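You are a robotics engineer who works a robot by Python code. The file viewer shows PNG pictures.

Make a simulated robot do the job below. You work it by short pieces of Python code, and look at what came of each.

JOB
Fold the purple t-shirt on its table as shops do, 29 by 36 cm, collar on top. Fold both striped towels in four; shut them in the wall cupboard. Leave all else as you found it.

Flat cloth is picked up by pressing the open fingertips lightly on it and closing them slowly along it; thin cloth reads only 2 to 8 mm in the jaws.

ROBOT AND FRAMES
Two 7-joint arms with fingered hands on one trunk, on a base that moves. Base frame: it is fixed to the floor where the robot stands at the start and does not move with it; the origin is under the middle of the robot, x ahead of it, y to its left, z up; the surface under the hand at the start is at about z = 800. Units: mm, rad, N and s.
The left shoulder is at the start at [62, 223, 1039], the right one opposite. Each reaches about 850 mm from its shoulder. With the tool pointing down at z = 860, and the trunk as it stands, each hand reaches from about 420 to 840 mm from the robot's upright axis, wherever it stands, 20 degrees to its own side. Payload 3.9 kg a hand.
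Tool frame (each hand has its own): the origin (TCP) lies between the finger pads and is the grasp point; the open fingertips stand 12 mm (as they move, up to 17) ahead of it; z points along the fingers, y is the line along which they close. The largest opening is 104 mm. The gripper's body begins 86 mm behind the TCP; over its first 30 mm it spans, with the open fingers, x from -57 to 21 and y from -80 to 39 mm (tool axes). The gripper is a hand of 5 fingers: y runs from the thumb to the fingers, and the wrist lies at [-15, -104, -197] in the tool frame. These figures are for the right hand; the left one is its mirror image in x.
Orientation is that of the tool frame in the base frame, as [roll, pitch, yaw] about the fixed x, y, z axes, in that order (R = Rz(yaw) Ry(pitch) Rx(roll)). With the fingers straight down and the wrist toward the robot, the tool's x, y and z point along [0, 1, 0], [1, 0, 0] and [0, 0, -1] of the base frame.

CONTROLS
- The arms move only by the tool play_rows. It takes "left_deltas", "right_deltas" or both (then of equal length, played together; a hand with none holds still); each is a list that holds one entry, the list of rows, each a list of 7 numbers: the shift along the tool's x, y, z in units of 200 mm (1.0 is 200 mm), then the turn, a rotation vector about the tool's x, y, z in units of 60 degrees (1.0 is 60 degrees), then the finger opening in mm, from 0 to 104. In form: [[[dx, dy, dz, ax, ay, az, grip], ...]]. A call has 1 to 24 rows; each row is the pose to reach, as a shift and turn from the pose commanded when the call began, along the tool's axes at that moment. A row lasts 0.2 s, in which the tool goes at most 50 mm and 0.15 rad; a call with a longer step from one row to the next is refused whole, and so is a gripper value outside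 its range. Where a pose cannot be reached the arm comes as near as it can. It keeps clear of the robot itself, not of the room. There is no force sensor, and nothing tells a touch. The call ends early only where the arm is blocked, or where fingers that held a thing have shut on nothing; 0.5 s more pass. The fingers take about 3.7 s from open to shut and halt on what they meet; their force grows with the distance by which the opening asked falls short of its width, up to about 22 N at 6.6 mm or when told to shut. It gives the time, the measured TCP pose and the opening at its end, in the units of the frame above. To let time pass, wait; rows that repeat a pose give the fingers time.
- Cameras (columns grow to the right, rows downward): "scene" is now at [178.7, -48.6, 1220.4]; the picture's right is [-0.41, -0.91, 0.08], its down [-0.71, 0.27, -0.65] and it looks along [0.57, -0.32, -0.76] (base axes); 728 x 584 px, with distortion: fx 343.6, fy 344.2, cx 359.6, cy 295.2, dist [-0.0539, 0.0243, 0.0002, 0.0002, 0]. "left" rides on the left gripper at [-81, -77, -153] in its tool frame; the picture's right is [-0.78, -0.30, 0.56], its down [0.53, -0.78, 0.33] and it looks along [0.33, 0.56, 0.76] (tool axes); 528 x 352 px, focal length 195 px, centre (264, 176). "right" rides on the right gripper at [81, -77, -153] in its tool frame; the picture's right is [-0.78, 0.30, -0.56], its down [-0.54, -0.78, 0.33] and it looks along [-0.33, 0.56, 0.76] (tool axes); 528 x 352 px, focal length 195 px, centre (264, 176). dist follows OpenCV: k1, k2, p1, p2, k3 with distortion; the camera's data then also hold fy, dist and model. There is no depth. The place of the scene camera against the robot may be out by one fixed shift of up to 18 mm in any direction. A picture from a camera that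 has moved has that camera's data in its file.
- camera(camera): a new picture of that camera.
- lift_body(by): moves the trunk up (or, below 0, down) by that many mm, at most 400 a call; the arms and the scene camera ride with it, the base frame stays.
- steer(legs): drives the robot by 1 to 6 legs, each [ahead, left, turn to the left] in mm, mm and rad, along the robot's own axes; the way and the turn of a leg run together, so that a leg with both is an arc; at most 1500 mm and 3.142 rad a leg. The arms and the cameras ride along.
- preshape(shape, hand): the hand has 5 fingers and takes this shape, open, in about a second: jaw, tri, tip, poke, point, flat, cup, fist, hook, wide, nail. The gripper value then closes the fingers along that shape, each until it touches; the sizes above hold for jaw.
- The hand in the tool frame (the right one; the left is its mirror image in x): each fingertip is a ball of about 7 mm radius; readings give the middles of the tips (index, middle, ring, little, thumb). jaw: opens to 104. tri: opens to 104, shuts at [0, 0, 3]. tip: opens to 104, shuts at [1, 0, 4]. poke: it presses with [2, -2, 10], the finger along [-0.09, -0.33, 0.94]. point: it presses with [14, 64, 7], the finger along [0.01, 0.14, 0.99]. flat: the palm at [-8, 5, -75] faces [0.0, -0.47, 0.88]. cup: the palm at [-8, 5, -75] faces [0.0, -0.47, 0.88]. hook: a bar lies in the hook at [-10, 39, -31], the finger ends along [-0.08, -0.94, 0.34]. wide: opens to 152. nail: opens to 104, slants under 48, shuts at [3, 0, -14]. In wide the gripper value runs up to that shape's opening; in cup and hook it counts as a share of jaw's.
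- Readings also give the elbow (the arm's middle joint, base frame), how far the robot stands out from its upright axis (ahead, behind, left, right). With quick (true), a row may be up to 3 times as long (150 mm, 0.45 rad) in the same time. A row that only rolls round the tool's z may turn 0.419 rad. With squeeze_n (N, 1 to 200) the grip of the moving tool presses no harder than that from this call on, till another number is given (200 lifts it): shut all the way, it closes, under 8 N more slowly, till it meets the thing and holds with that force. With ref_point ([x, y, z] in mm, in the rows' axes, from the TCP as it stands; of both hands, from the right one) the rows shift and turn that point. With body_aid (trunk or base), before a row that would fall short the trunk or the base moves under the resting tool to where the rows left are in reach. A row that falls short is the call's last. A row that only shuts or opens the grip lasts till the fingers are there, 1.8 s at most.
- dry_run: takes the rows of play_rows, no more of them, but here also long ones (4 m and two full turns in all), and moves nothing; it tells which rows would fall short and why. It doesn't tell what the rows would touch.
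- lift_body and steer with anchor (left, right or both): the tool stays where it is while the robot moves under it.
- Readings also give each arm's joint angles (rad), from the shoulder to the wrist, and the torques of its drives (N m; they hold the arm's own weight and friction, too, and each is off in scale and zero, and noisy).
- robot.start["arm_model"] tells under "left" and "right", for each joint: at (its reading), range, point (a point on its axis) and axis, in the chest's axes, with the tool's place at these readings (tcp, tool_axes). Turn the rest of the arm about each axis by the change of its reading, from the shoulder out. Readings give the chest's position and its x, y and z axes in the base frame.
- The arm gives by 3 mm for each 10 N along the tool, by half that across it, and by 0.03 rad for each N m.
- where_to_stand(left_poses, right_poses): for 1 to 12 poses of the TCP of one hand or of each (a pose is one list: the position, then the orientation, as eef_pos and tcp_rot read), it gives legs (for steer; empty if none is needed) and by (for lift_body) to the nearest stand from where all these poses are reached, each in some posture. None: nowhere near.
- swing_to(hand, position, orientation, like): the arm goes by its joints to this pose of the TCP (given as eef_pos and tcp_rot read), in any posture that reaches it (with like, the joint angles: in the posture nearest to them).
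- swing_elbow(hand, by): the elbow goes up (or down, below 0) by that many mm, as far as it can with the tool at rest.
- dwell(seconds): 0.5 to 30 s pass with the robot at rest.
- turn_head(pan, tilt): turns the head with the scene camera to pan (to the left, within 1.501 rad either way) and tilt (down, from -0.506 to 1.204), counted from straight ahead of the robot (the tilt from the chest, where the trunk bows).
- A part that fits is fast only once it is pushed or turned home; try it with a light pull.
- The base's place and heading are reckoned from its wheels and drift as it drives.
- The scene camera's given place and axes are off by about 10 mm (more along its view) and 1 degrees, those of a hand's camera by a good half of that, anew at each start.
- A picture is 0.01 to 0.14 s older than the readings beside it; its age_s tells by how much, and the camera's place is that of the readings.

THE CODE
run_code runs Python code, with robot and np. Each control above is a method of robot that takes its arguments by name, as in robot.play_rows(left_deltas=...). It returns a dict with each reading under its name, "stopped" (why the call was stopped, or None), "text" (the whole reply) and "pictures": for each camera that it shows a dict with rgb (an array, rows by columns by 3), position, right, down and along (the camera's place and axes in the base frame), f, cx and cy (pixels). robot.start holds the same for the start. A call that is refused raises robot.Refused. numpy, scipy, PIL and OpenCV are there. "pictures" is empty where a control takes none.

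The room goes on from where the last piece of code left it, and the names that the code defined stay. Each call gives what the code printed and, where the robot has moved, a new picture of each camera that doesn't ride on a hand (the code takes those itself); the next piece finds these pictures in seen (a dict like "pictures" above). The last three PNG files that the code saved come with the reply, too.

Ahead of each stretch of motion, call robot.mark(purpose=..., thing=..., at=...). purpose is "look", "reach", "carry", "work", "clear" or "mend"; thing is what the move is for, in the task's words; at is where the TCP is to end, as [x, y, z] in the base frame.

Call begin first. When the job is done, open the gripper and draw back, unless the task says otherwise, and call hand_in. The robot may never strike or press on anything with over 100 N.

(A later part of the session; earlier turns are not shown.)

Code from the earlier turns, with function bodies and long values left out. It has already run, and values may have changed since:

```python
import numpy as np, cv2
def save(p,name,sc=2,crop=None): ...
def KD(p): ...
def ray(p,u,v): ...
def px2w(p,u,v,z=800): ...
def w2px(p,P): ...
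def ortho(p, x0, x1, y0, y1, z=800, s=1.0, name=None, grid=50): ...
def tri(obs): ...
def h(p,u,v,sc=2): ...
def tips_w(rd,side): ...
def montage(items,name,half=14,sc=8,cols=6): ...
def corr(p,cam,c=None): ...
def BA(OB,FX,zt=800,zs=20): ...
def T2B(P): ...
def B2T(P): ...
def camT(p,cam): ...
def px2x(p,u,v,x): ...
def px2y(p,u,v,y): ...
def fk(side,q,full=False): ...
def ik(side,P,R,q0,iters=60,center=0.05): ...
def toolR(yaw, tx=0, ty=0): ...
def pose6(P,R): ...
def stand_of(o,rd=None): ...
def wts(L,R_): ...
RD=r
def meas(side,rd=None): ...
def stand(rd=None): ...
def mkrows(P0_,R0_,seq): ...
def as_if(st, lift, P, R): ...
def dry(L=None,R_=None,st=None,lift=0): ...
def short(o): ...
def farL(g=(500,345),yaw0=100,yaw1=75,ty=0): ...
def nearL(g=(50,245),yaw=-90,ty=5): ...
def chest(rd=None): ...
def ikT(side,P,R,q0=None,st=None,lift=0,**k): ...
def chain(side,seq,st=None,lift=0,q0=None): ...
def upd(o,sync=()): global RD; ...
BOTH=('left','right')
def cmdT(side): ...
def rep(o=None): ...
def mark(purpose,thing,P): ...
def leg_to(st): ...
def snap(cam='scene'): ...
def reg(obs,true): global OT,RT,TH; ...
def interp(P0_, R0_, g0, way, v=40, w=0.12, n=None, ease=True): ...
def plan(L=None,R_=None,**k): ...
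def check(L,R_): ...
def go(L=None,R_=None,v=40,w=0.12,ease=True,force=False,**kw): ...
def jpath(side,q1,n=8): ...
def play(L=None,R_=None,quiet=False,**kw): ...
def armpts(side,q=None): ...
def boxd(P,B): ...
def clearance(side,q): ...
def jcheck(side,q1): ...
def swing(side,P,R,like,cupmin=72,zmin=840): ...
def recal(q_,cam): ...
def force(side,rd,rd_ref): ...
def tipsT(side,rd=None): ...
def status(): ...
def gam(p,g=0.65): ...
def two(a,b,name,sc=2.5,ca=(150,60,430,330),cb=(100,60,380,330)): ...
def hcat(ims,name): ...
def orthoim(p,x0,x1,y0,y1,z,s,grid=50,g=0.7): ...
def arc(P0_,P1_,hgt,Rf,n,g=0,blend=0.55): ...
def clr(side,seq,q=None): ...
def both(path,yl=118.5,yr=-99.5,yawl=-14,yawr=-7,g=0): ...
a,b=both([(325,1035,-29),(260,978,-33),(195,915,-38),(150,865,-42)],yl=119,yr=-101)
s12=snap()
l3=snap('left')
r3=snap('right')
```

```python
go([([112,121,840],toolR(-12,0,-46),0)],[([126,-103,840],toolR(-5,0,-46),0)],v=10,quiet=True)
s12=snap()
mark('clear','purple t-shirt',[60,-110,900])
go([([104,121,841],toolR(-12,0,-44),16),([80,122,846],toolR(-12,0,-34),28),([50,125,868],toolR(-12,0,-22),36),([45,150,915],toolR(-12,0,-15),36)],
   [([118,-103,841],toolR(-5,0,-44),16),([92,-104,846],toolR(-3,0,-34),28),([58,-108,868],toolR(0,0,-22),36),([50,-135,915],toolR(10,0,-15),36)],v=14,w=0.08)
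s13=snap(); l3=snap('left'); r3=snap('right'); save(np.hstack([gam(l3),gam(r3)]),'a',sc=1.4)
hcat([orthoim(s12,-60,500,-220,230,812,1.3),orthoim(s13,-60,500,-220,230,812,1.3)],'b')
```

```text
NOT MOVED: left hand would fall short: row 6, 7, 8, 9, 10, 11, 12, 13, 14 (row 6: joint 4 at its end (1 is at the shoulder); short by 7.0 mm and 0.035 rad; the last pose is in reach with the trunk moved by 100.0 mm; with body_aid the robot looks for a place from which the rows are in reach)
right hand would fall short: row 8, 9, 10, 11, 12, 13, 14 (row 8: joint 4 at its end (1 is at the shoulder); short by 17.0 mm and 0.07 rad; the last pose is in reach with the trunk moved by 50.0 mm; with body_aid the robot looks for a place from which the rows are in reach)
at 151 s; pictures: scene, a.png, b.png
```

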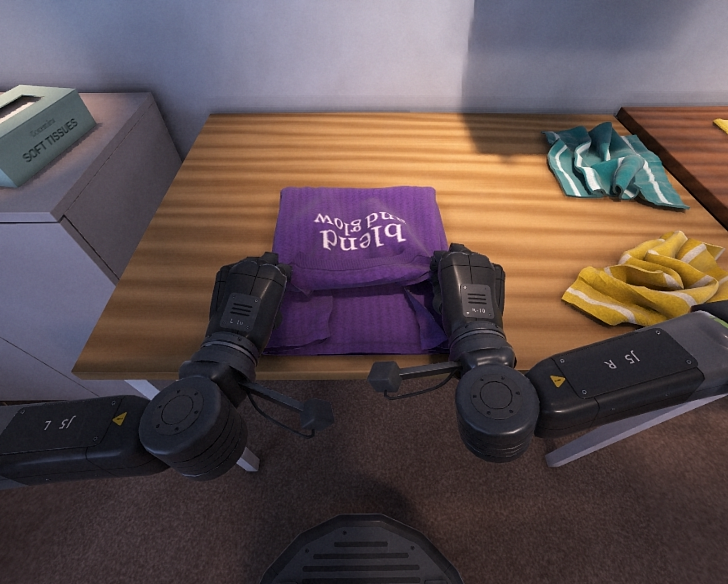

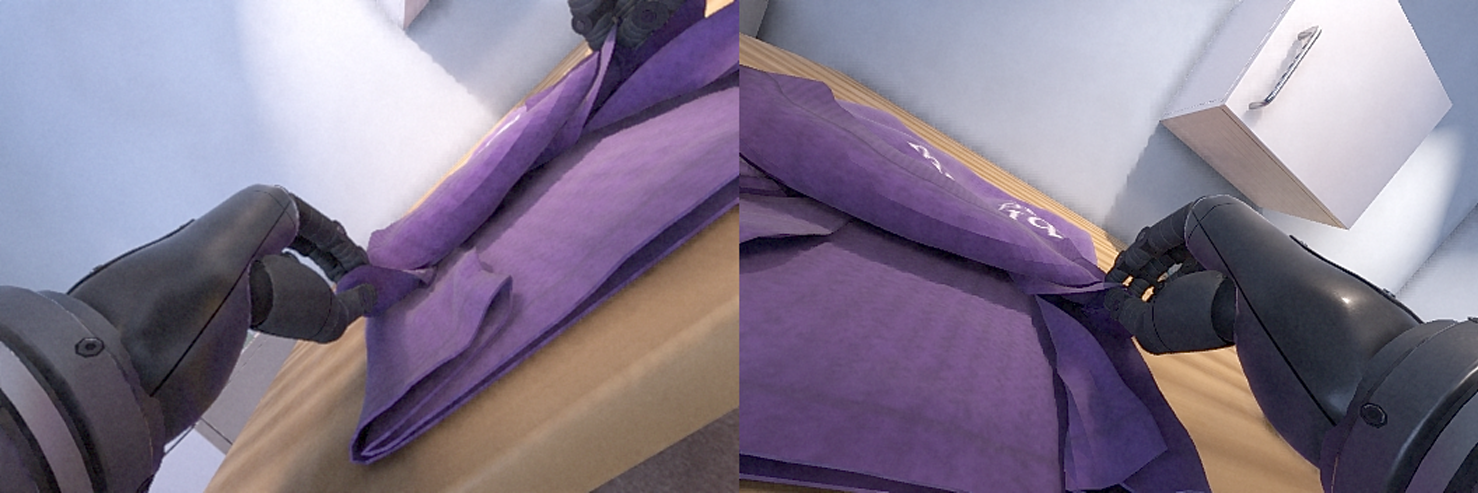

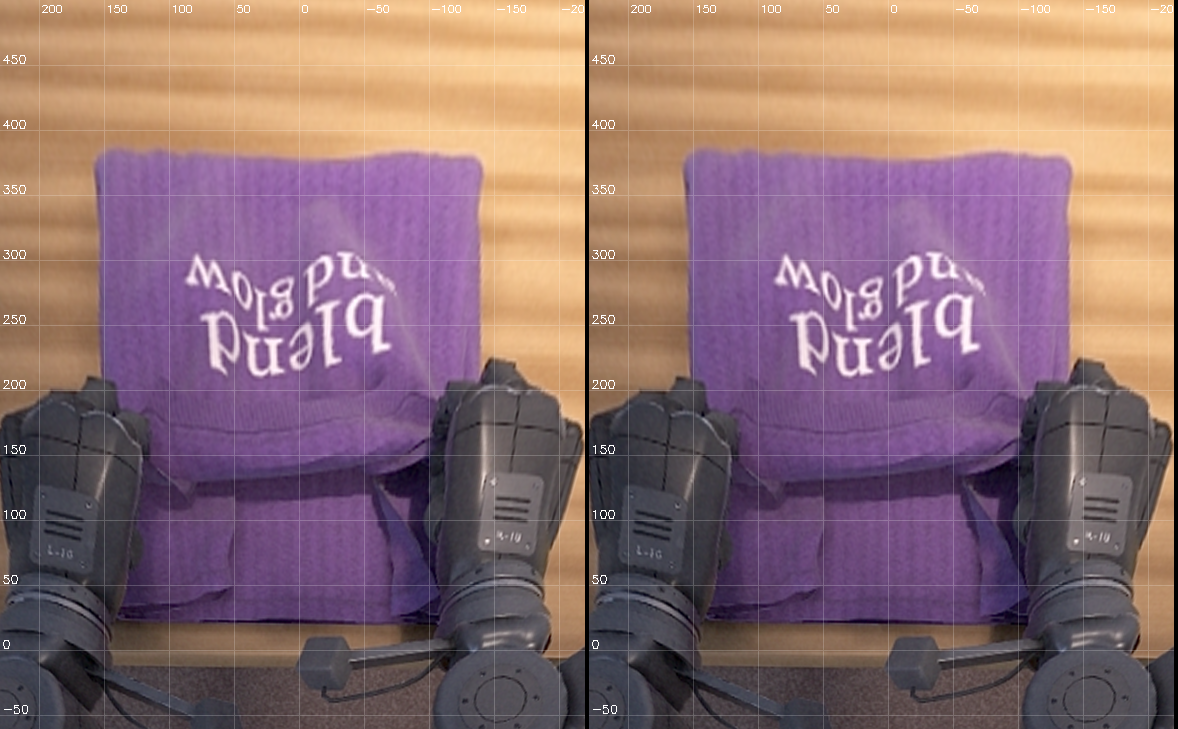

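```python
mark('clear','purple t-shirt',[50,-130,900])
ok=go([([108,121,840],toolR(-12,0,-42),14),([98,120,837],toolR(-14,0,-28),22),([76,119,833],toolR(-18,0,-14),22),([52,120,836],toolR(-22,0,-6),22),([55,165,895],toolR(-28,0,-2),30)],
   [([122,-103,840],toolR(-5,0,-42),14),([110,-103,837],toolR(2,0,-28),22),([84,-103,834],toolR(10,0,-14),22),([58,-104,838],toolR(18,0,-6),22),([60,-150,895],toolR(26,0,-2),30)],v=14,w=0.09)
s13=snap(); l3=snap('left'); r3=snap('right'); save(np.hstack([gam(l3),gam(r3)]),'a',sc=1.4)
hcat([orthoim(s13,-60,500,-220,230,812,1.6)],'b')
```

```text
t 155.6 stopped None stand [-374.8   16.2   -1. ] chest [-350.1   14.6 1049.3]
  left [ 55.4 164.8 895.4] err [ 0.4 -0.2  0.4] rot 0.2 open 28.3 q [1.39, 0.99, -0.96, 2.37, 1.14, -1.46, 0.79] elbow [-120.  499.  986.]
  right [  60.  -149.6  895. ] err [0.  0.4 0. ] rot 0.4 open 27.6 q [1.98, 1.07, -1.64, 2.34, 1.21, -1.14, 0.91] elbow [-150. -490. 1081.]
at 156 s; pictures: scene, a.png, b.png
```

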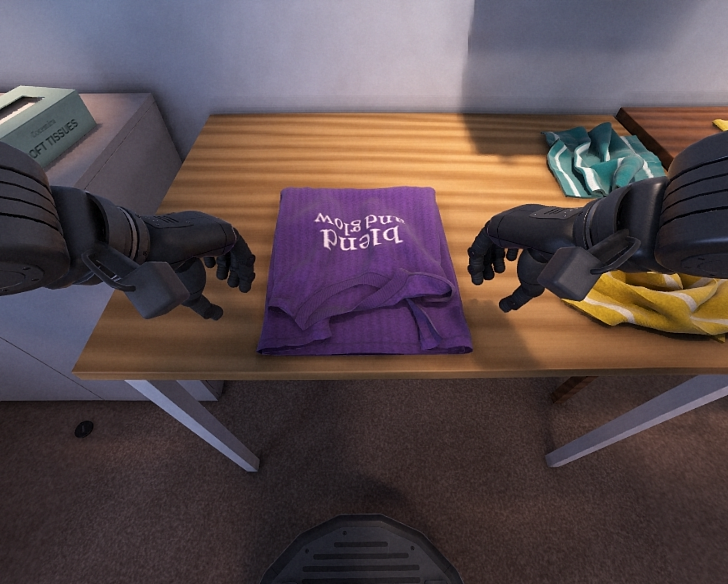

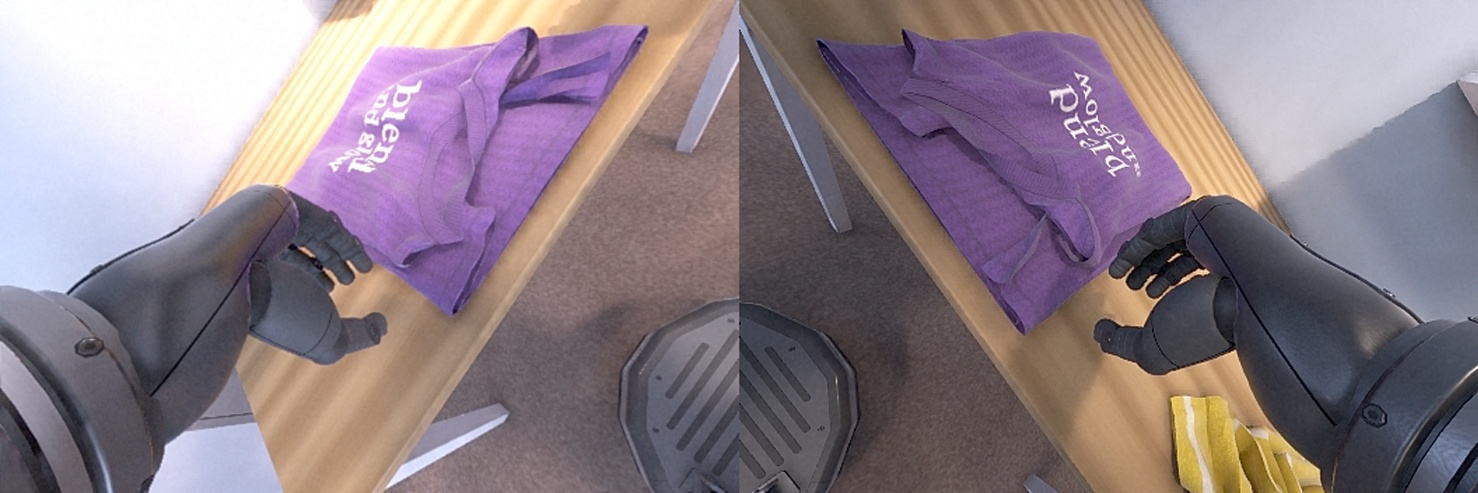

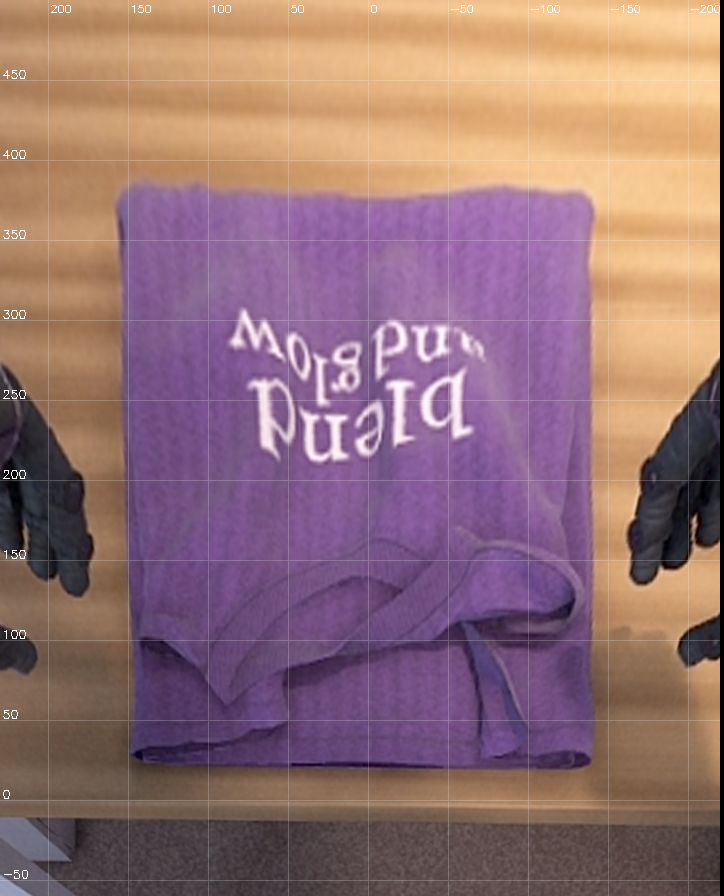

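```python
def zoom(p,box,sc,g=0.65,step=20):
    im=cv2.resize(gam(p,g)[box[1]:box[3],box[0]:box[2]],None,fx=sc,fy=sc,interpolation=cv2.INTER_CUBIC)
    for u in range((box[0]//step+1)*step,box[2],step):
        x=int((u-box[0]+0.5)*sc); cv2.line(im,(x,0),(x,6),(255,255,0),1); cv2.putText(im,str(u),(x-10,17),0,0.35,(255,255,0),1)
    for v in range((box[1]//step+1)*step,box[3],step):
        y=int((v-box[1]+0.5)*sc); cv2.line(im,(0,y),(6,y),(255,255,0),1); cv2.putText(im,str(v),(8,y+4),0,0.35,(255,255,0),1)
    for u in range((box[0]//step+1)*step,box[2],step):
        for v in range((box[1]//step+1)*step,box[3],step):
            cv2.circle(im,(int((u-box[0]+0.5)*sc),int((v-box[1]+0.5)*sc)),1,(255,255,0),-1)
    return im
hcat([zoom(s13,(370,250,480,360),5),zoom(l3,(300,0,410,110),5),zoom(r3,(170,110,280,220),5)],'a')
```

```text
at 156 s; pictures: a.png
```

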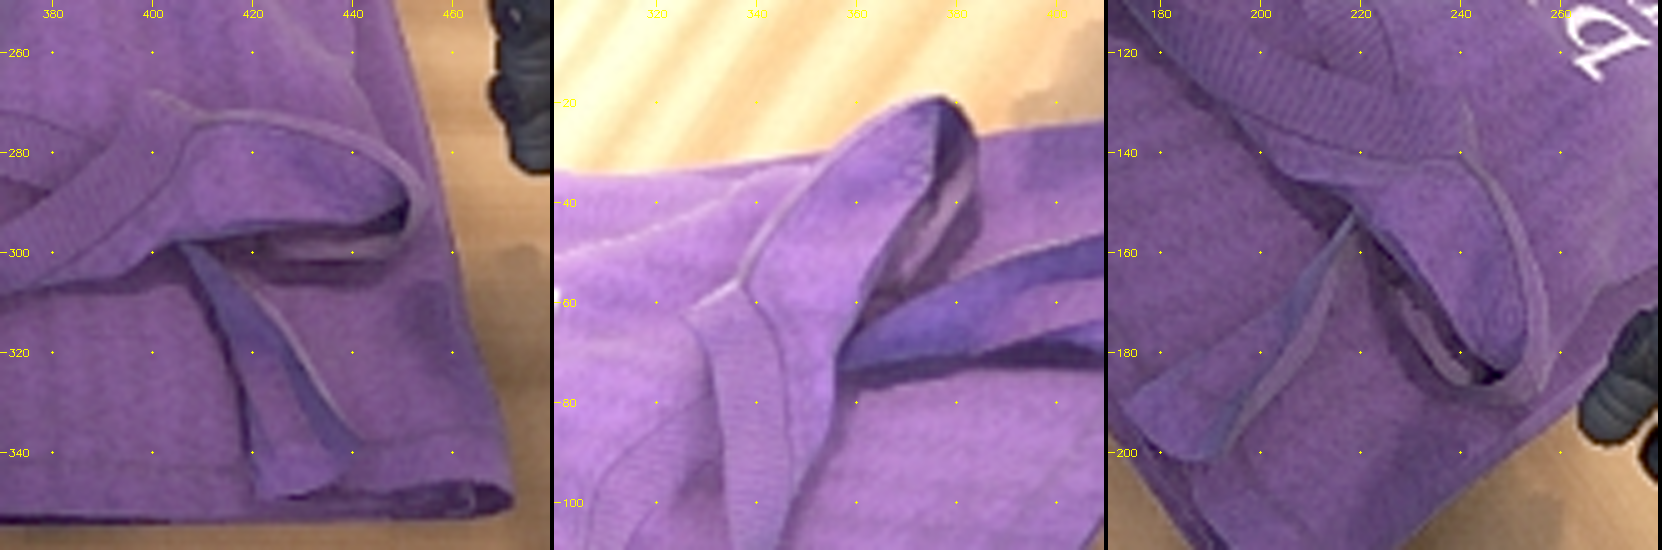

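```python
print('collar tip',tri([(s13,399,267.5),(l3,325,63),(r3,240,127)]))
print('seam/collar',tri([(s13,408.5,274),(l3,337,57),(r3,240,141)]))
print('corner',tri([(s13,452,287),(l3,377,19),(r3,256,184)]))
print('hem R',tri([(s13,472,350),(r3,202,238)]))
for u,v in [(425,272),(440,277)]:
    print([ (z,px2w(s13,u,v,z).round().tolist()) for z in (835,845,855)])
print('print b',tri([(s13,399,244),(r3,265,125)]))
```

```text
collar tip (array([139.1, -47.1, 848.6]), [0.7902796771239325, 0.7868341242031521, 0.7474259172504748])
seam/collar (array([131.3, -62. , 842.1]), [0.9143243467216844, 0.3862225155883508, 0.5552711176184992])
corner (array([ 109.3, -122.1,  840.9]), [1.5197304832566307, 0.7354747088083363, 1.6555991100686578])
hem R (array([  19.9, -134.9,  820.9]), [0.3961245631327233, 0.3961245631327649])
[(835, [142.0, -88.0, 835.0]), (845, [133.0, -85.0, 845.0]), (855, [125.0, -82.0, 855.0])]
[(835, [132.0, -108.0, 835.0]), (845, [123.0, -105.0, 845.0]), (855, [115.0, -102.0, 855.0])]
print b (array([204.2, -55.5, 832.4]), [0.9499846048952189, 0.9499846048954248])
at 156 s; pictures: none, as the robot has not moved
```

```python
mark('work','purple t-shirt, open out the right shoulder',[46,-78,834])
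Rc=toolR(10,0,0)
go(None,[([112,-85,880],Rc,60),([122,-74,856],Rc,62),([120,-74,843],Rc,62)],v=22,quiet=True); print(tipsT('right'))
go(None,[([88,-75,841],Rc,54),([62,-78,837],Rc,40),([46,-80,832],Rc,26),([42,-84,845],Rc,26),([60,-160,900],toolR(26,0,-2),30)],v=12)
s13=snap(); l3=snap('left'); r3=snap('right'); save(np.hstack([gam(l3),gam(r3)]),'a',sc=1.4)
hcat([orthoim(s13,-60,500,-220,230,812,1.6)],'b')
```

```text
[[ 156.8  -60.8  838.8]
 [ 158.5  -77.7  838.8]
 [ 162.1  -94.4  843.2]
 [ 165.1 -108.1  854.3]
 [  81.4  -80.7  839.8]]
t 162.8 stopped None stand [-374.8   16.2   -1. ] chest [-350.5   14.5 1049.8]
  left [ 55.1 164.7 894.6] err [ 0.1 -0.3 -0.4] rot 0.2 open 28.3 q [1.39, 0.99, -0.97, 2.37, 1.14, -1.46, 0.79] elbow [-121.  499.  986.]
  right [  59.7 -159.5  900.2] err [-0.3  0.5  0.2] rot 0.2 open 28.3 q [2.01, 1.1, -1.66, 2.34, 1.24, -1.13, 0.87] elbow [-160. -495. 1084.]
at 163 s; pictures: scene, a.png, b.png
```

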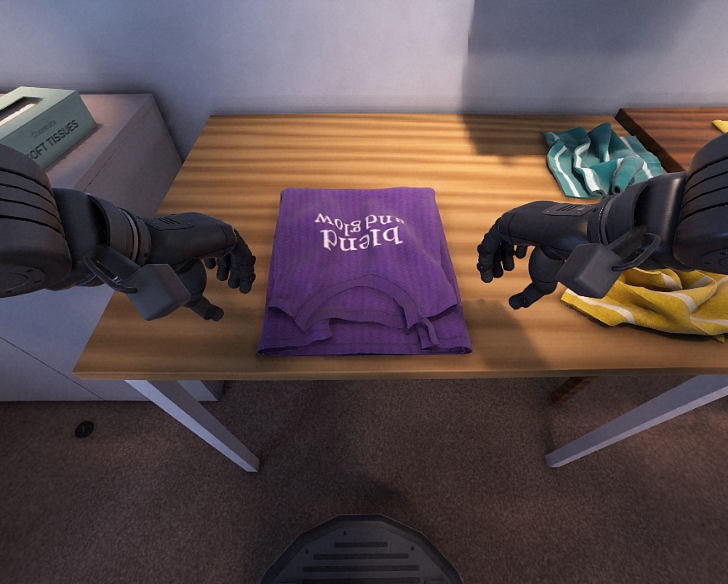

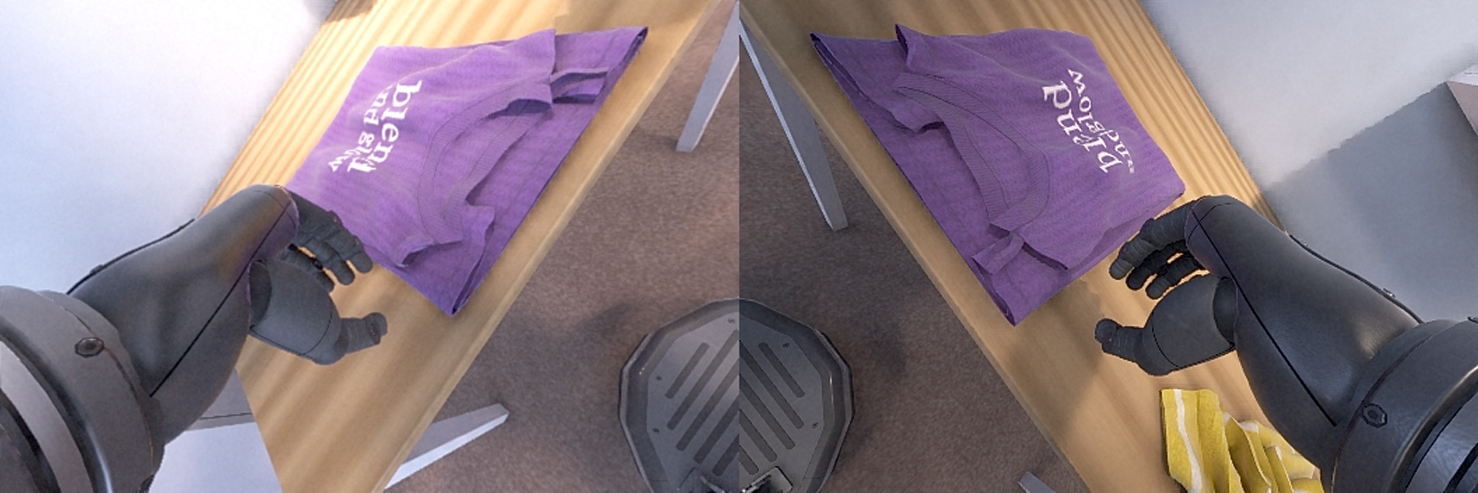

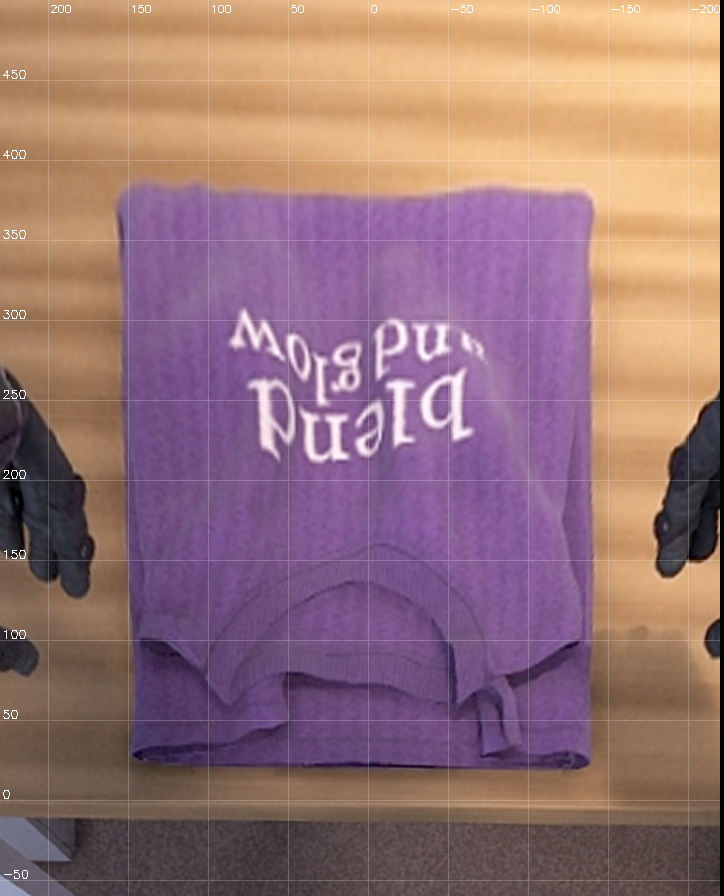

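```python
mark('reach','yellow striped towel',[100,-330,900])
upd(robot.lift_body(by=100),BOTH); rep(); print(RD['chest axes'],RD['trunk travel left (down, up)'],RD['stands out'])
upd(robot.turn_head(pan=-1.1,tilt=0.8))
s14=snap(); save(gam(s14),'a',sc=1.5)
```

```text
t 164.6 stopped None stand [-374.8   16.2   -1. ] chest [-385.7   14.9 1153.7]
  left [ 55.  164.5 993.3] err [0. 0. 0.] rot 0.0 open 28.3 q [1.09, 0.87, -0.8, 2.25, 1.06, -1.53, 0.65] elbow [-142.  476. 1051.]
  right [  59.1 -159.5  998.7] err [0. 0. 0.] rot 0.0 open 28.3 q [1.33, 1.0, -1.07, 2.22, 1.14, -1.35, 0.7] elbow [-167. -477. 1105.]
[[0.9658, -0.2531, -0.0567], [0.2535, 0.9673, 0.0001], [0.0548, -0.0145, 0.9984]] [-268.0, 123.0] [500.0, 380.0, 540.0, 560.0]
at 166 s; pictures: scene, a.png
```

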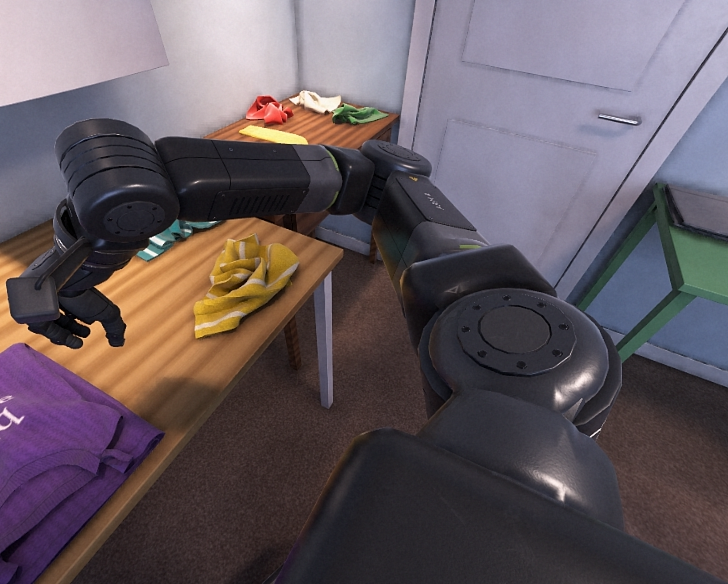

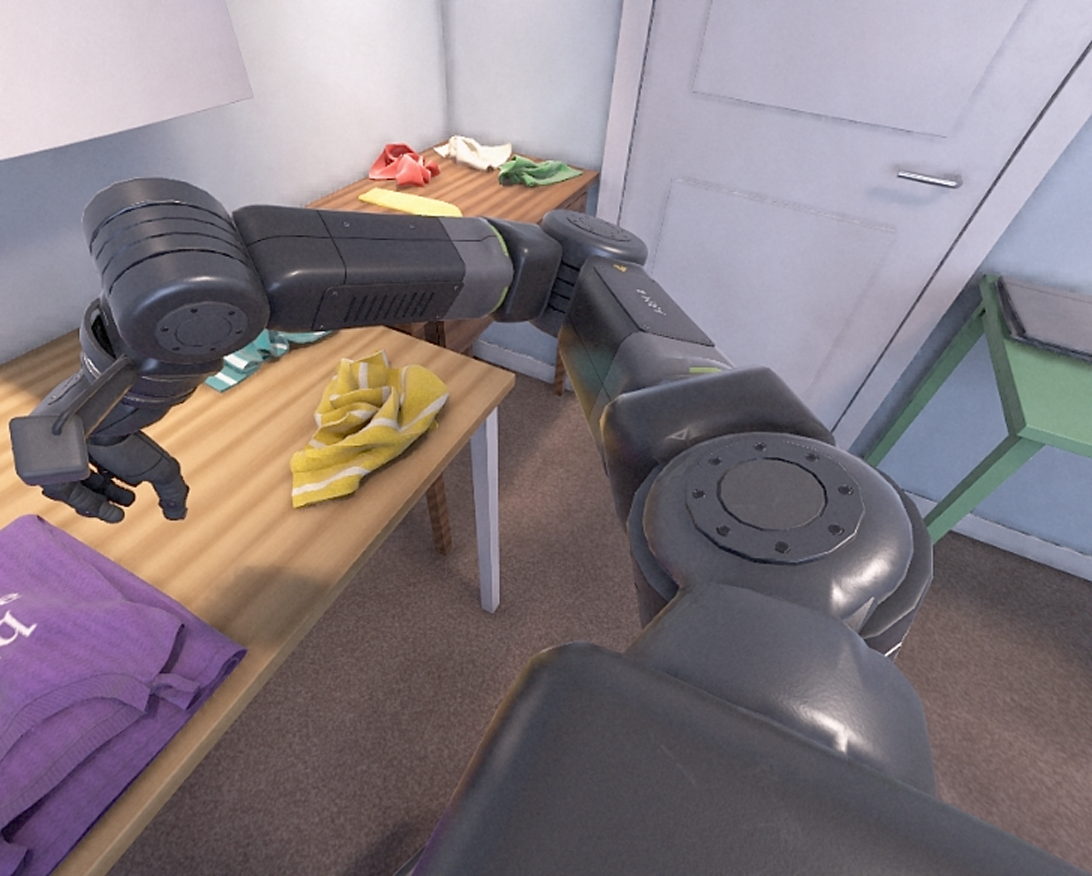

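```python
for z in (700,800): print(px2w(*h(s14,1020,432,1.5),z=z),px2w(*h(s14,985,275,1.5),z=z))
print('skirting',px2w(*h(s14,1090,578,1.5),z=0),px2w(*h(s14,490,612,1.5),z=0),'cup right corner',px2w(*h(s14,252,97,1.5),z=1130))
g=px2w(*h(s14,1020,432,1.5),z=800)
ST4=(-350,-420,0)
print(np.linalg.norm(g[:2]-ST4[:2]))
```

```text
[ -869.1 -1095.2   700. ] [ -885.7 -1795.1   700. ]
[-781.1 -936.9  800. ] [ -795.1 -1527.5   800. ]
skirting [-1577. -1535.     0.] [  25.6 -602.3    0. ] cup right corner [ 436.1 -677.  1130. ]
673.0445663407338
at 166 s; pictures: none, as the robot has not moved
```

```python
upd(robot.turn_head(pan=0.0,tilt=0.85))
upd(robot.steer(legs=[leg_to(ST4)]),BOTH); rep()
s15=snap(); l15=snap('left'); r15=snap('right')
hcat([orthoim(s15,-60,740,-740,-60,803,1.3)],'a'); save(np.hstack([gam(l15),gam(r15)]),'b',sc=1.4)
```

```text
t 171.3 stopped None stand [-348.9 -416.    -0.3] chest [-359.3 -416.3 1153.6]
  left [  80.2 -263.1  994.7] err [0. 0. 0.] rot 0.0 open 28.3 q [1.1, 0.87, -0.8, 2.25, 1.06, -1.53, 0.65] elbow [-119.   48. 1052.]
  right [  87.2 -587.   999.8] err [0. 0. 0.] rot 0.0 open 28.3 q [1.34, 1.0, -1.07, 2.22, 1.15, -1.35, 0.7] elbow [-137. -906. 1106.]
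at 171 s; pictures: scene, a.png, b.png
```

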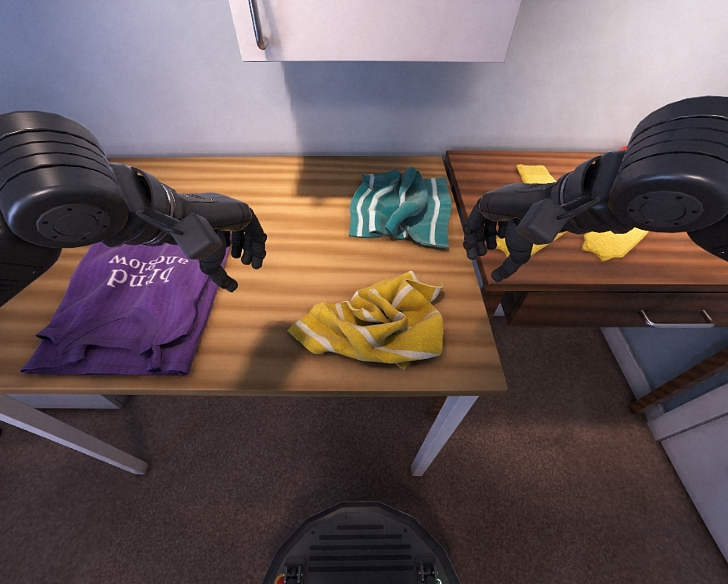

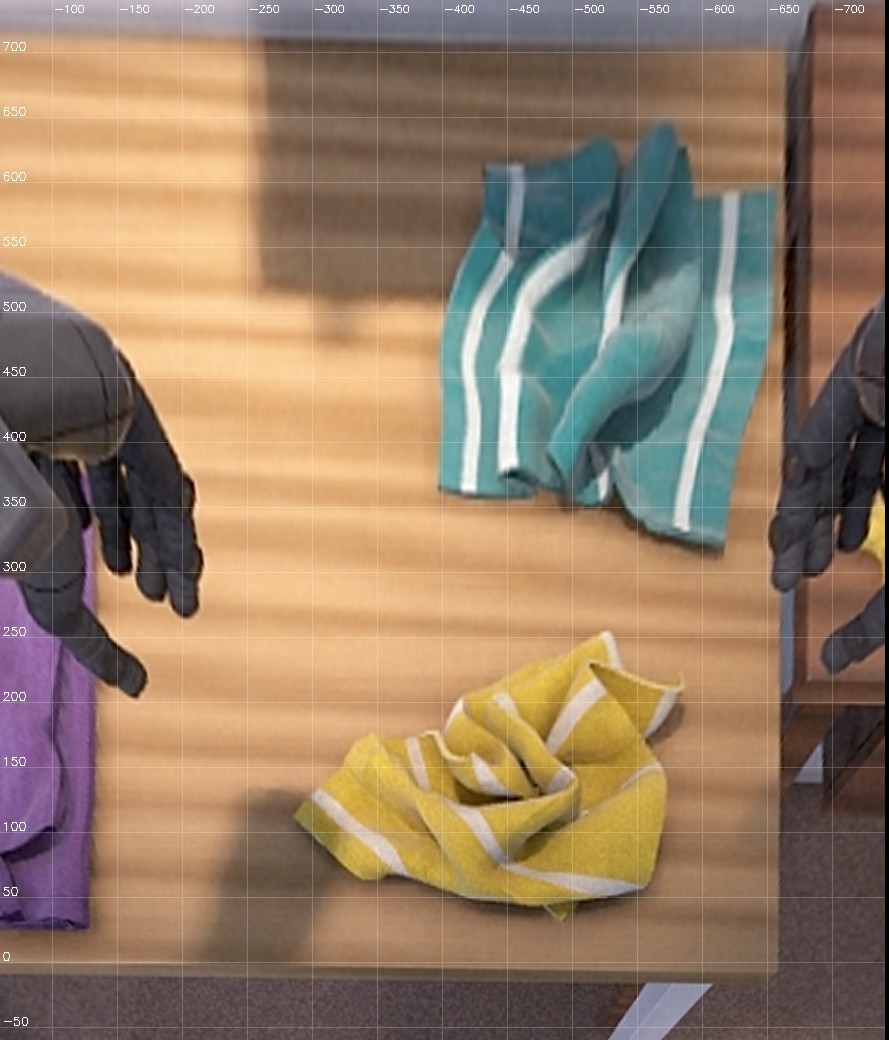

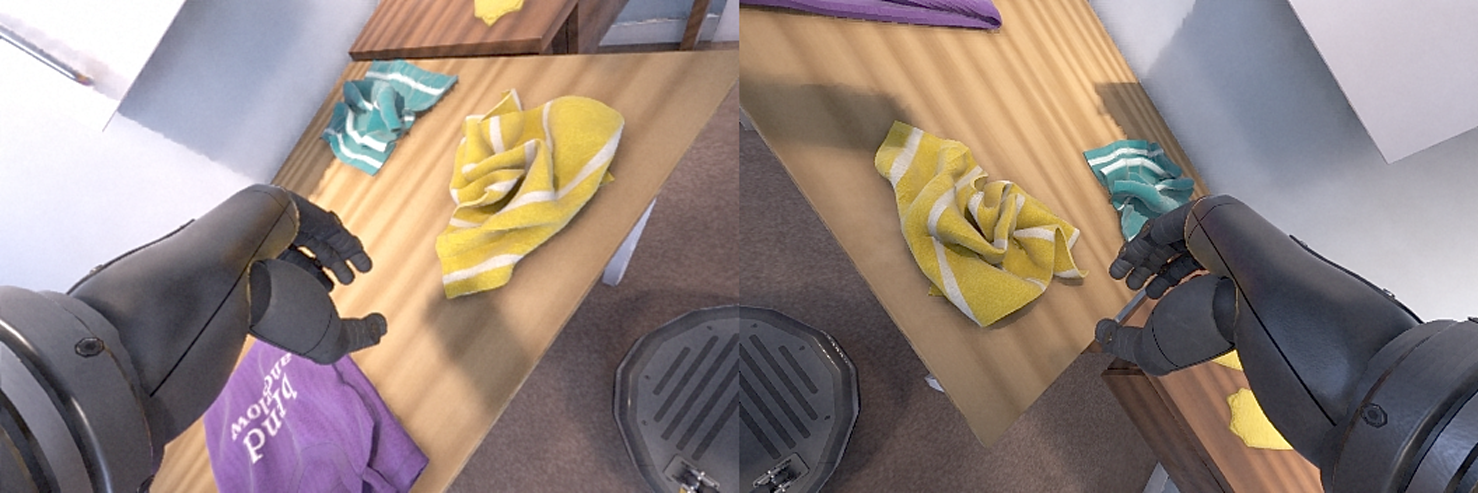

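```python
hcat([zoom(s15,(280,255,455,380),7,g=0.9)],'a')
hcat([zoom(l15,(300,50,460,225),4.5,g=1.1),zoom(r15,(85,75,260,245),4.5,g=1.0)],'b')
hcat([zoom(s14,(180,220,310,350),6,g=0.9),zoom(s15,(340,160,460,260),6,g=0.9)],'c')
```

```text
at 171 s; pictures: a.png, b.png, c.png
```

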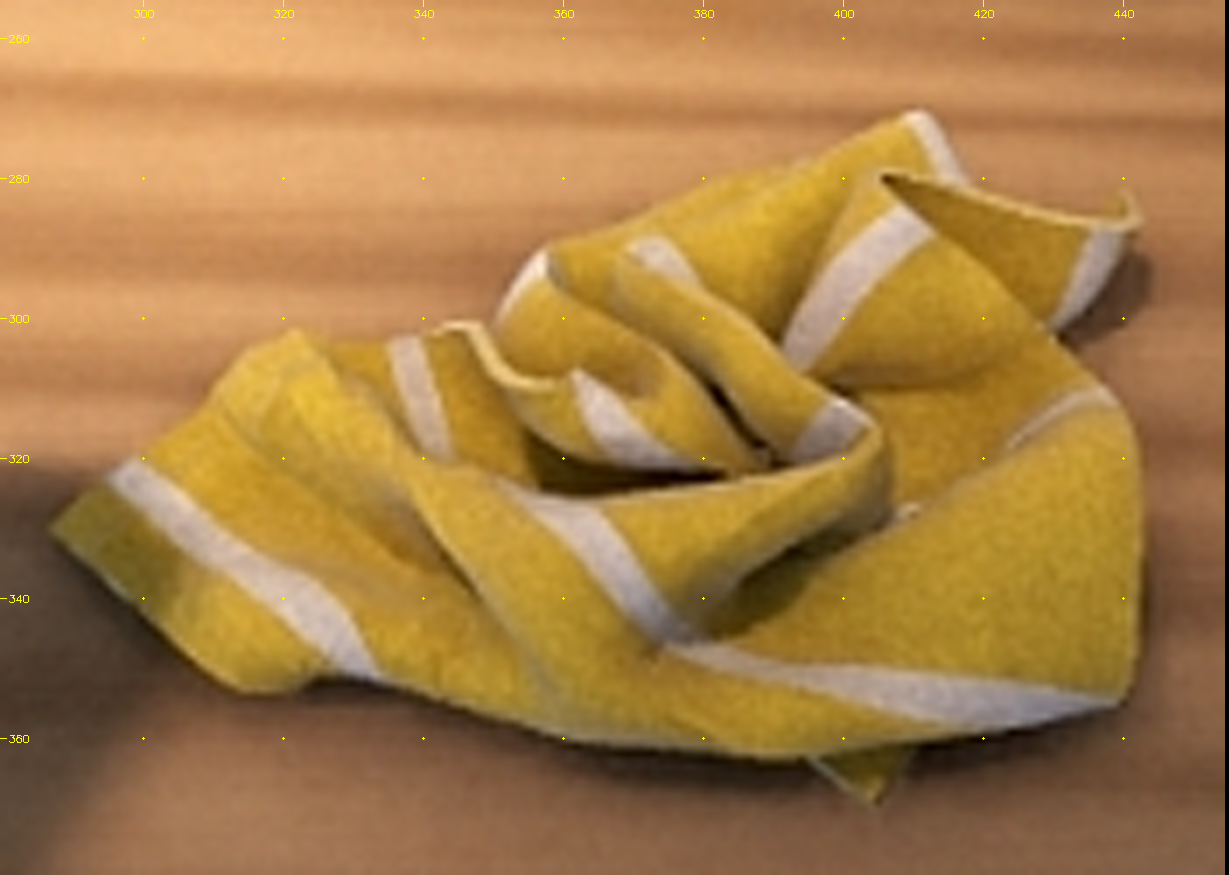

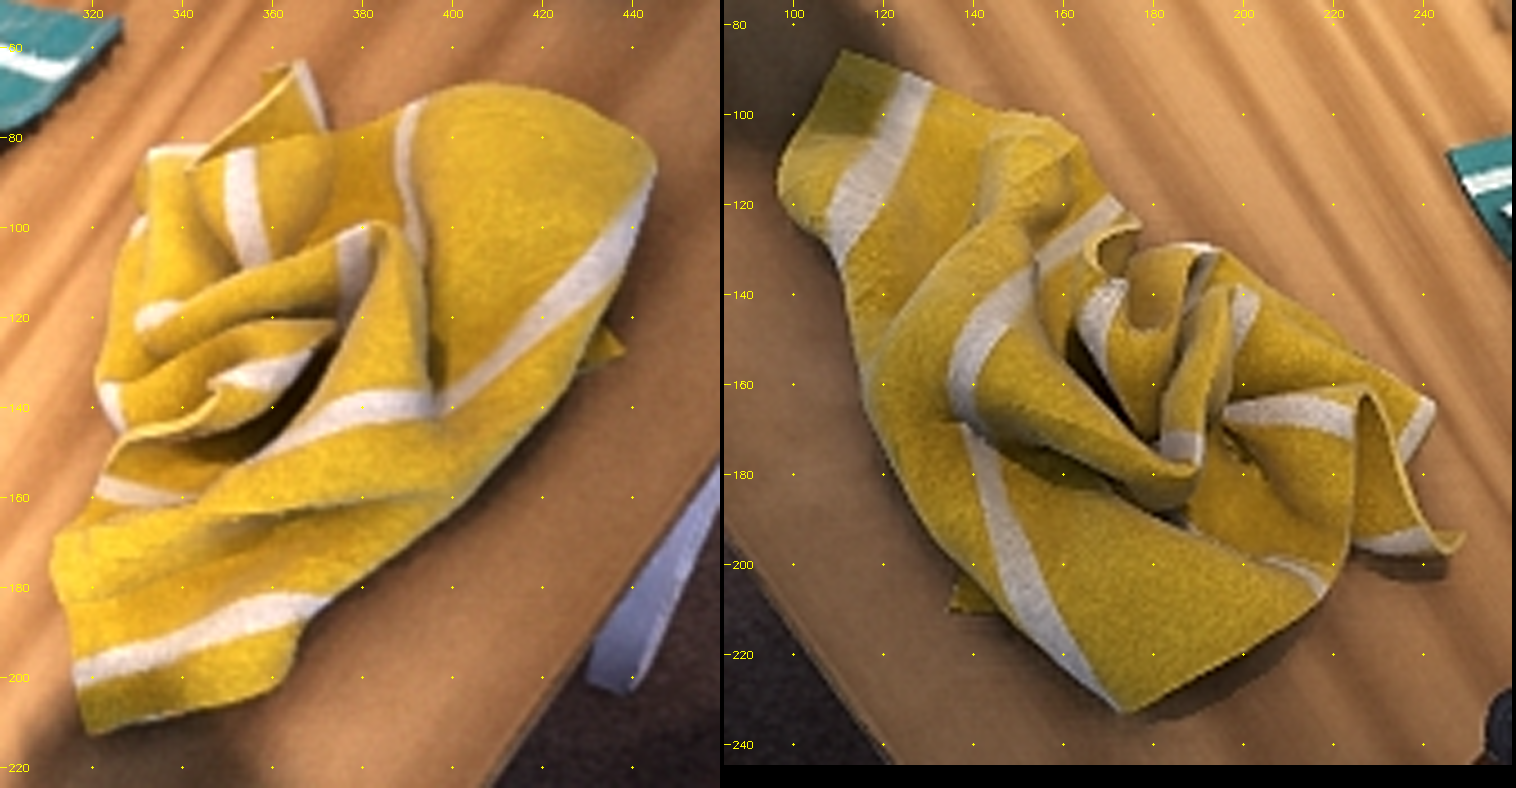

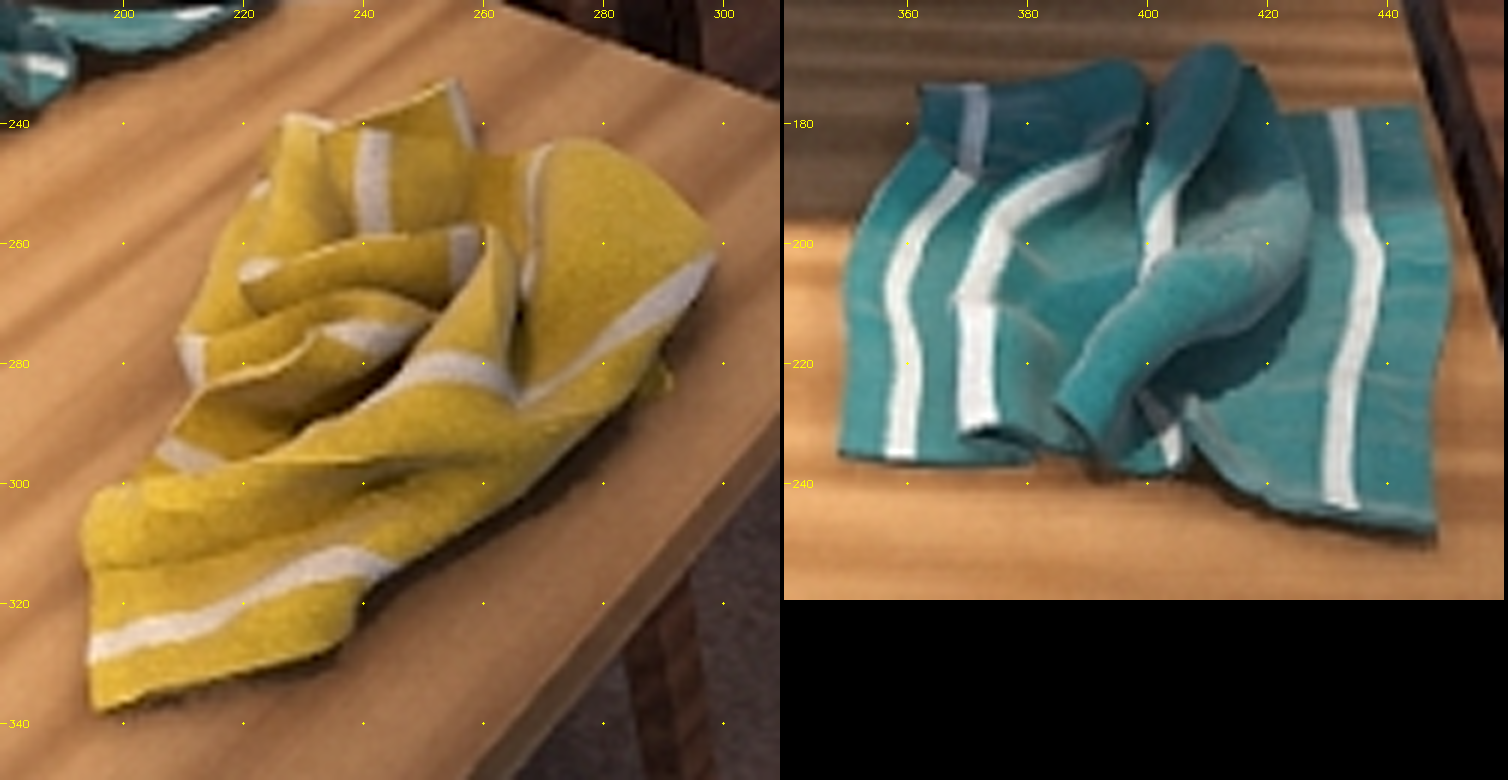

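```python
Y={'A':[(s15,286.5,330),(l15,318.5,212.5),(r15,111,86)],
'A_s1':[(s15,297,322),(l15,316.5,199),(r15,127,92)],
'B':[(s15,405,369),(l15,438.5,127.5),(r15,134.5,210)],
'C':[(s15,440.5,282),(l15,357.5,65.5),(r15,249.5,193.5)],
'C_s5':[(s15,437,287.5),(l15,365.5,63.5),(r15,240.5,193)],
'pleat':[(s15,405.5,279.5),(l15,343,85),(r15,226.5,160.5)],
's4end':[(s15,410.5,286),(l15,353,82.5),(r15,224.5,168)],
's3end':[(s15,437.5,311),(l15,391,72),(r15,217.5,204)],
's2end':[(s15,439.5,354),(l15,445,86),(r15,173,233)],
's2far':[(s15,337.5,303),(l15,321.5,157),(r15,172,120)],
's2mid':[(s15,376,346),(l15,396.5,140),(r15,138,168)],
'tealNL':[(s15,348.5,235),(l15,266,126),(r15,245.5,108)],
'tealNR':[(s15,448,247.5),(l15,328,54.5)],
'tabNR':[(s15,506.5,390),(r15,180,318)],
}
for k,o in Y.items():
    P,e=tri(o); print(k,P,np.array(e))
print('table NR',px2w(s15,506.5,390,800),'near edge',px2w(s15,10,388,800),'cup',px2w(s15,243,61,1130),px2w(s15,504,62,1130))
```

```text
A [ 110.3 -287.9  807.8] [1.8 1.8 0.3]
A_s1 [ 125.4 -306.1  811.8] [2.2 2.3 0.3]
B [  30.2 -492.6  809.7] [1.2 1.5 0.6]
C [ 207.6 -578.   822.4] [1.3 1.5 0.2]
C_s5 [ 177.2 -563.8  843.7] [2.2 2.7 1. ]
pleat [ 178.8 -502.   864.1] [1.  1.6 0.6]
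s4end [ 166.8 -511.   861. ] [1.7 1.  0.7]
s3end [ 129.6 -556.9  836.1] [2.1 1.9 0.8]
s2end [  51.5 -552.4  820.1] [1.3 1.9 0.7]
s2far [ 162.6 -379.2  817.4] [1.8 1.7 0.7]
s2mid [  60.8 -444.9  835. ] [1.8 1.7 0.6]
tealNL [ 364.2 -397.5  805.1] [1.2 0.9 0.5]
tealNR [ 307.9 -611.7  814.9] [1.1 1.1]
tabNR [  -2.  -663.1  787.2] [0.2 0.2]
table NR [  -7.2 -657.1  800. ] near edge [  5.1 167.4 800. ] cup [ 443.1 -224.8 1130. ] [ 431.2 -667.5 1130. ]
at 171 s; pictures: none, as the robot has not moved
```

```python
reg([(5.1,167.4),(-7.2,-657.1)],[(0,167.4),(0,-657.1)])
s15,l15,r15=recal(s15,'scene'),recal(l15,'left'),recal(r15,'right')
Yp={k:tri([({'scene':s15,'left':l15,'right':r15}[c],u,v) for c,(p,u,v) in zip(('scene','left','right'),Y[k])])[0] for k in ('A','C','C_s5','B')}
print(Yp,stand(),px2w(s15,243,61,1130),px2w(s15,504,62,1130))
CUP=[np.array([437,-670,1130.]),np.array([735,-225,1450.])]
mark('reach','yellow striped towel, two corners',[110,-323,812])
RA=toolR(-85,-1.5,2); RC=toolR(12,0,0)
go([([108,-322,850],RA,42)],[([194,-566,880],RC,56)])
l2=snap('left'); r2=snap('right')
def proj(im,p,box,sc,Ps,col=(255,0,0)):
    for P in Ps:
        u,v=w2px(p,P)[0]; cv2.circle(im,(int((u-box[0]+0.5)*sc),int((v-box[1]+0.5)*sc)),3,col,1)
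    return im
bl=(170,110,400,340);br=(130,90,360,320)
hcat([proj(zoom(l2,bl,3,g=0.9),l2,bl,3,tipsT('left')-[0,0,38]),proj(zoom(r2,br,3,g=0.9),r2,br,3,tipsT('right')-[0,0,56])],'a')
```

```text
reg [ 2.6 -0. ] -0.85 res 0.04586560109592597
{'A': array([ 112. , -286.2,  807.8]), 'C': array([ 213.6, -574.8,  822.4]), 'C_s5': array([ 183. , -561.1,  843.7]), 'B': array([  34.9, -492.1,  809.7])} [-345.2 -421.2    0.5] [ 443.8 -218.2 1130. ] [ 438.5 -661.  1130. ]
t 174.1 stopped None stand [-345.2 -421.3    0.5] chest [-355.1 -421.2 1153.6]
  left [ 108.4 -321.7  850. ] err [0.4 0.3 0. ] rot 0.2 open 40.0 q [0.96, 0.65, -0.94, 1.68, 1.51, -1.28, -0.7] elbow [-101.  -11.  993.]
  right [ 193.9 -565.3  879.5] err [-0.1  0.7 -0.5] rot 0.3 open 54.7 q [1.17, 0.74, -1.2, 1.83, 0.78, -1.26, 0.86] elbow [ -81. -847. 1045.]
at 174 s; pictures: scene, a.png
```

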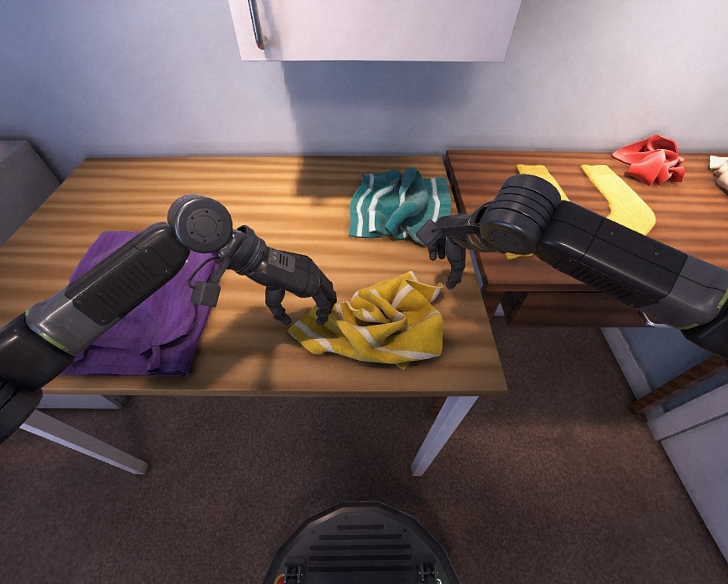

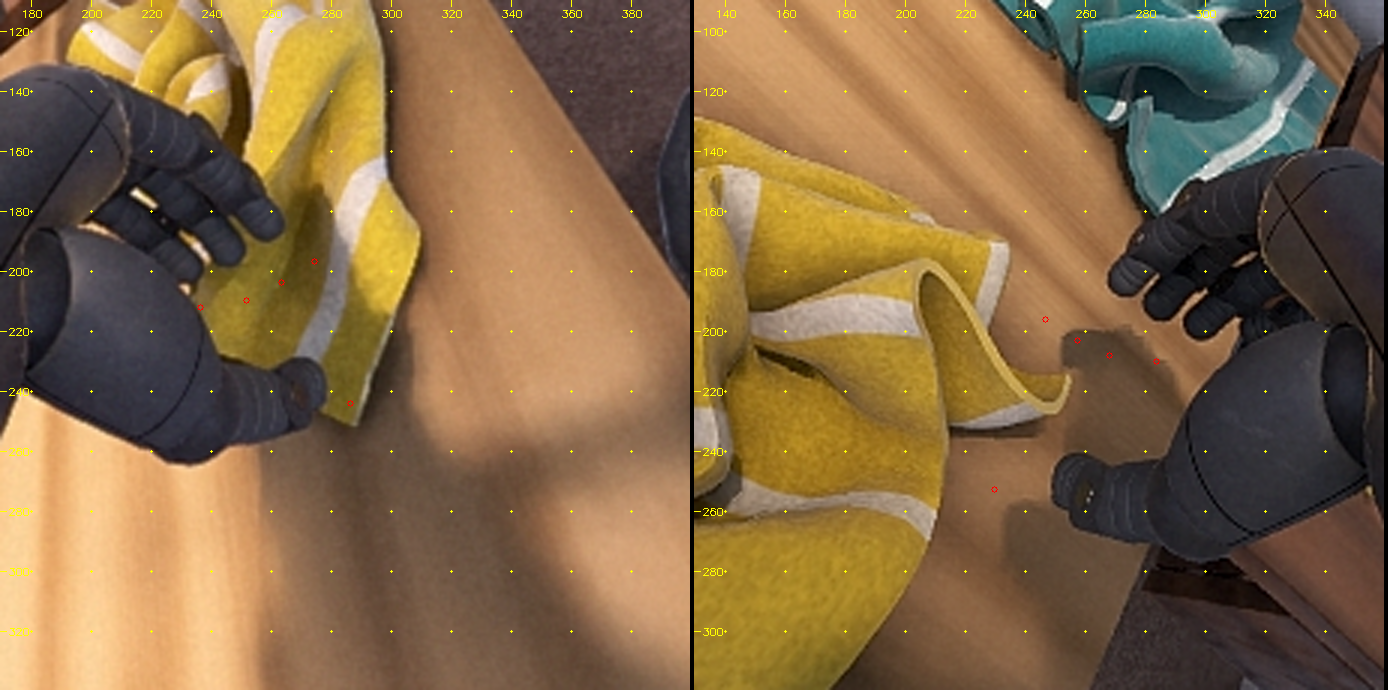

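```python
mark('work','yellow striped towel, pinch two corners',[110,-328,812])
RC=toolR(22,0,0)
go([([110,-325,813],RA,42)],[([193,-555,850],RC,54),([192,-553,829],RC,54)],v=14,quiet=True)
print(tipsT('left')[:,2],meas('left')[0])
L_=[([110,-325,811.5],RA,42)];R__=[([192,-553,829],RC,50)]
for k in range(1,11):
    gl=max(0,42-4.5*k);gr=max(0,50-5.2*k)
    L_.append(([110,-325-(42-max(gl,4))/4,811.5],RA,gl));R__.append(([192,-553,829],RC,gr))
L_+= [L_[-1]]*3;R__+=[R__[-1]]*3
play(L_,R__); print(tipsT('left')[:,2])
l3=snap('left'); r3=snap('right'); hcat([zoom(l3,bl,3,g=0.9),zoom(r3,br,3,g=0.9)],'a')
```

```text
[811.4 811.  813.9 825.2 810.1] [ 110.1 -324.7  814.4]
t 178.9 stopped None stand [-345.2 -421.3    0.5] chest [-355.7 -421.4 1153.8]
  left [ 110.2 -334.7  814.2] err [ 0.2 -0.2  2.7] rot 0.3 open 7.6 q [0.91, 0.61, -0.97, 1.62, 1.47, -1.22, -0.74] elbow [-104.  -23.  977.]
  right [ 191.3 -553.3  828.9] err [-0.7 -0.3 -0.1] rot 0.3 open 4.4 q [1.1, 0.73, -1.26, 1.75, 0.8, -1.06, 0.68] elbow [ -87. -846. 1029.]
[810.  810.2 812.  824.5 814.2]
at 179 s; pictures: scene, a.png
```

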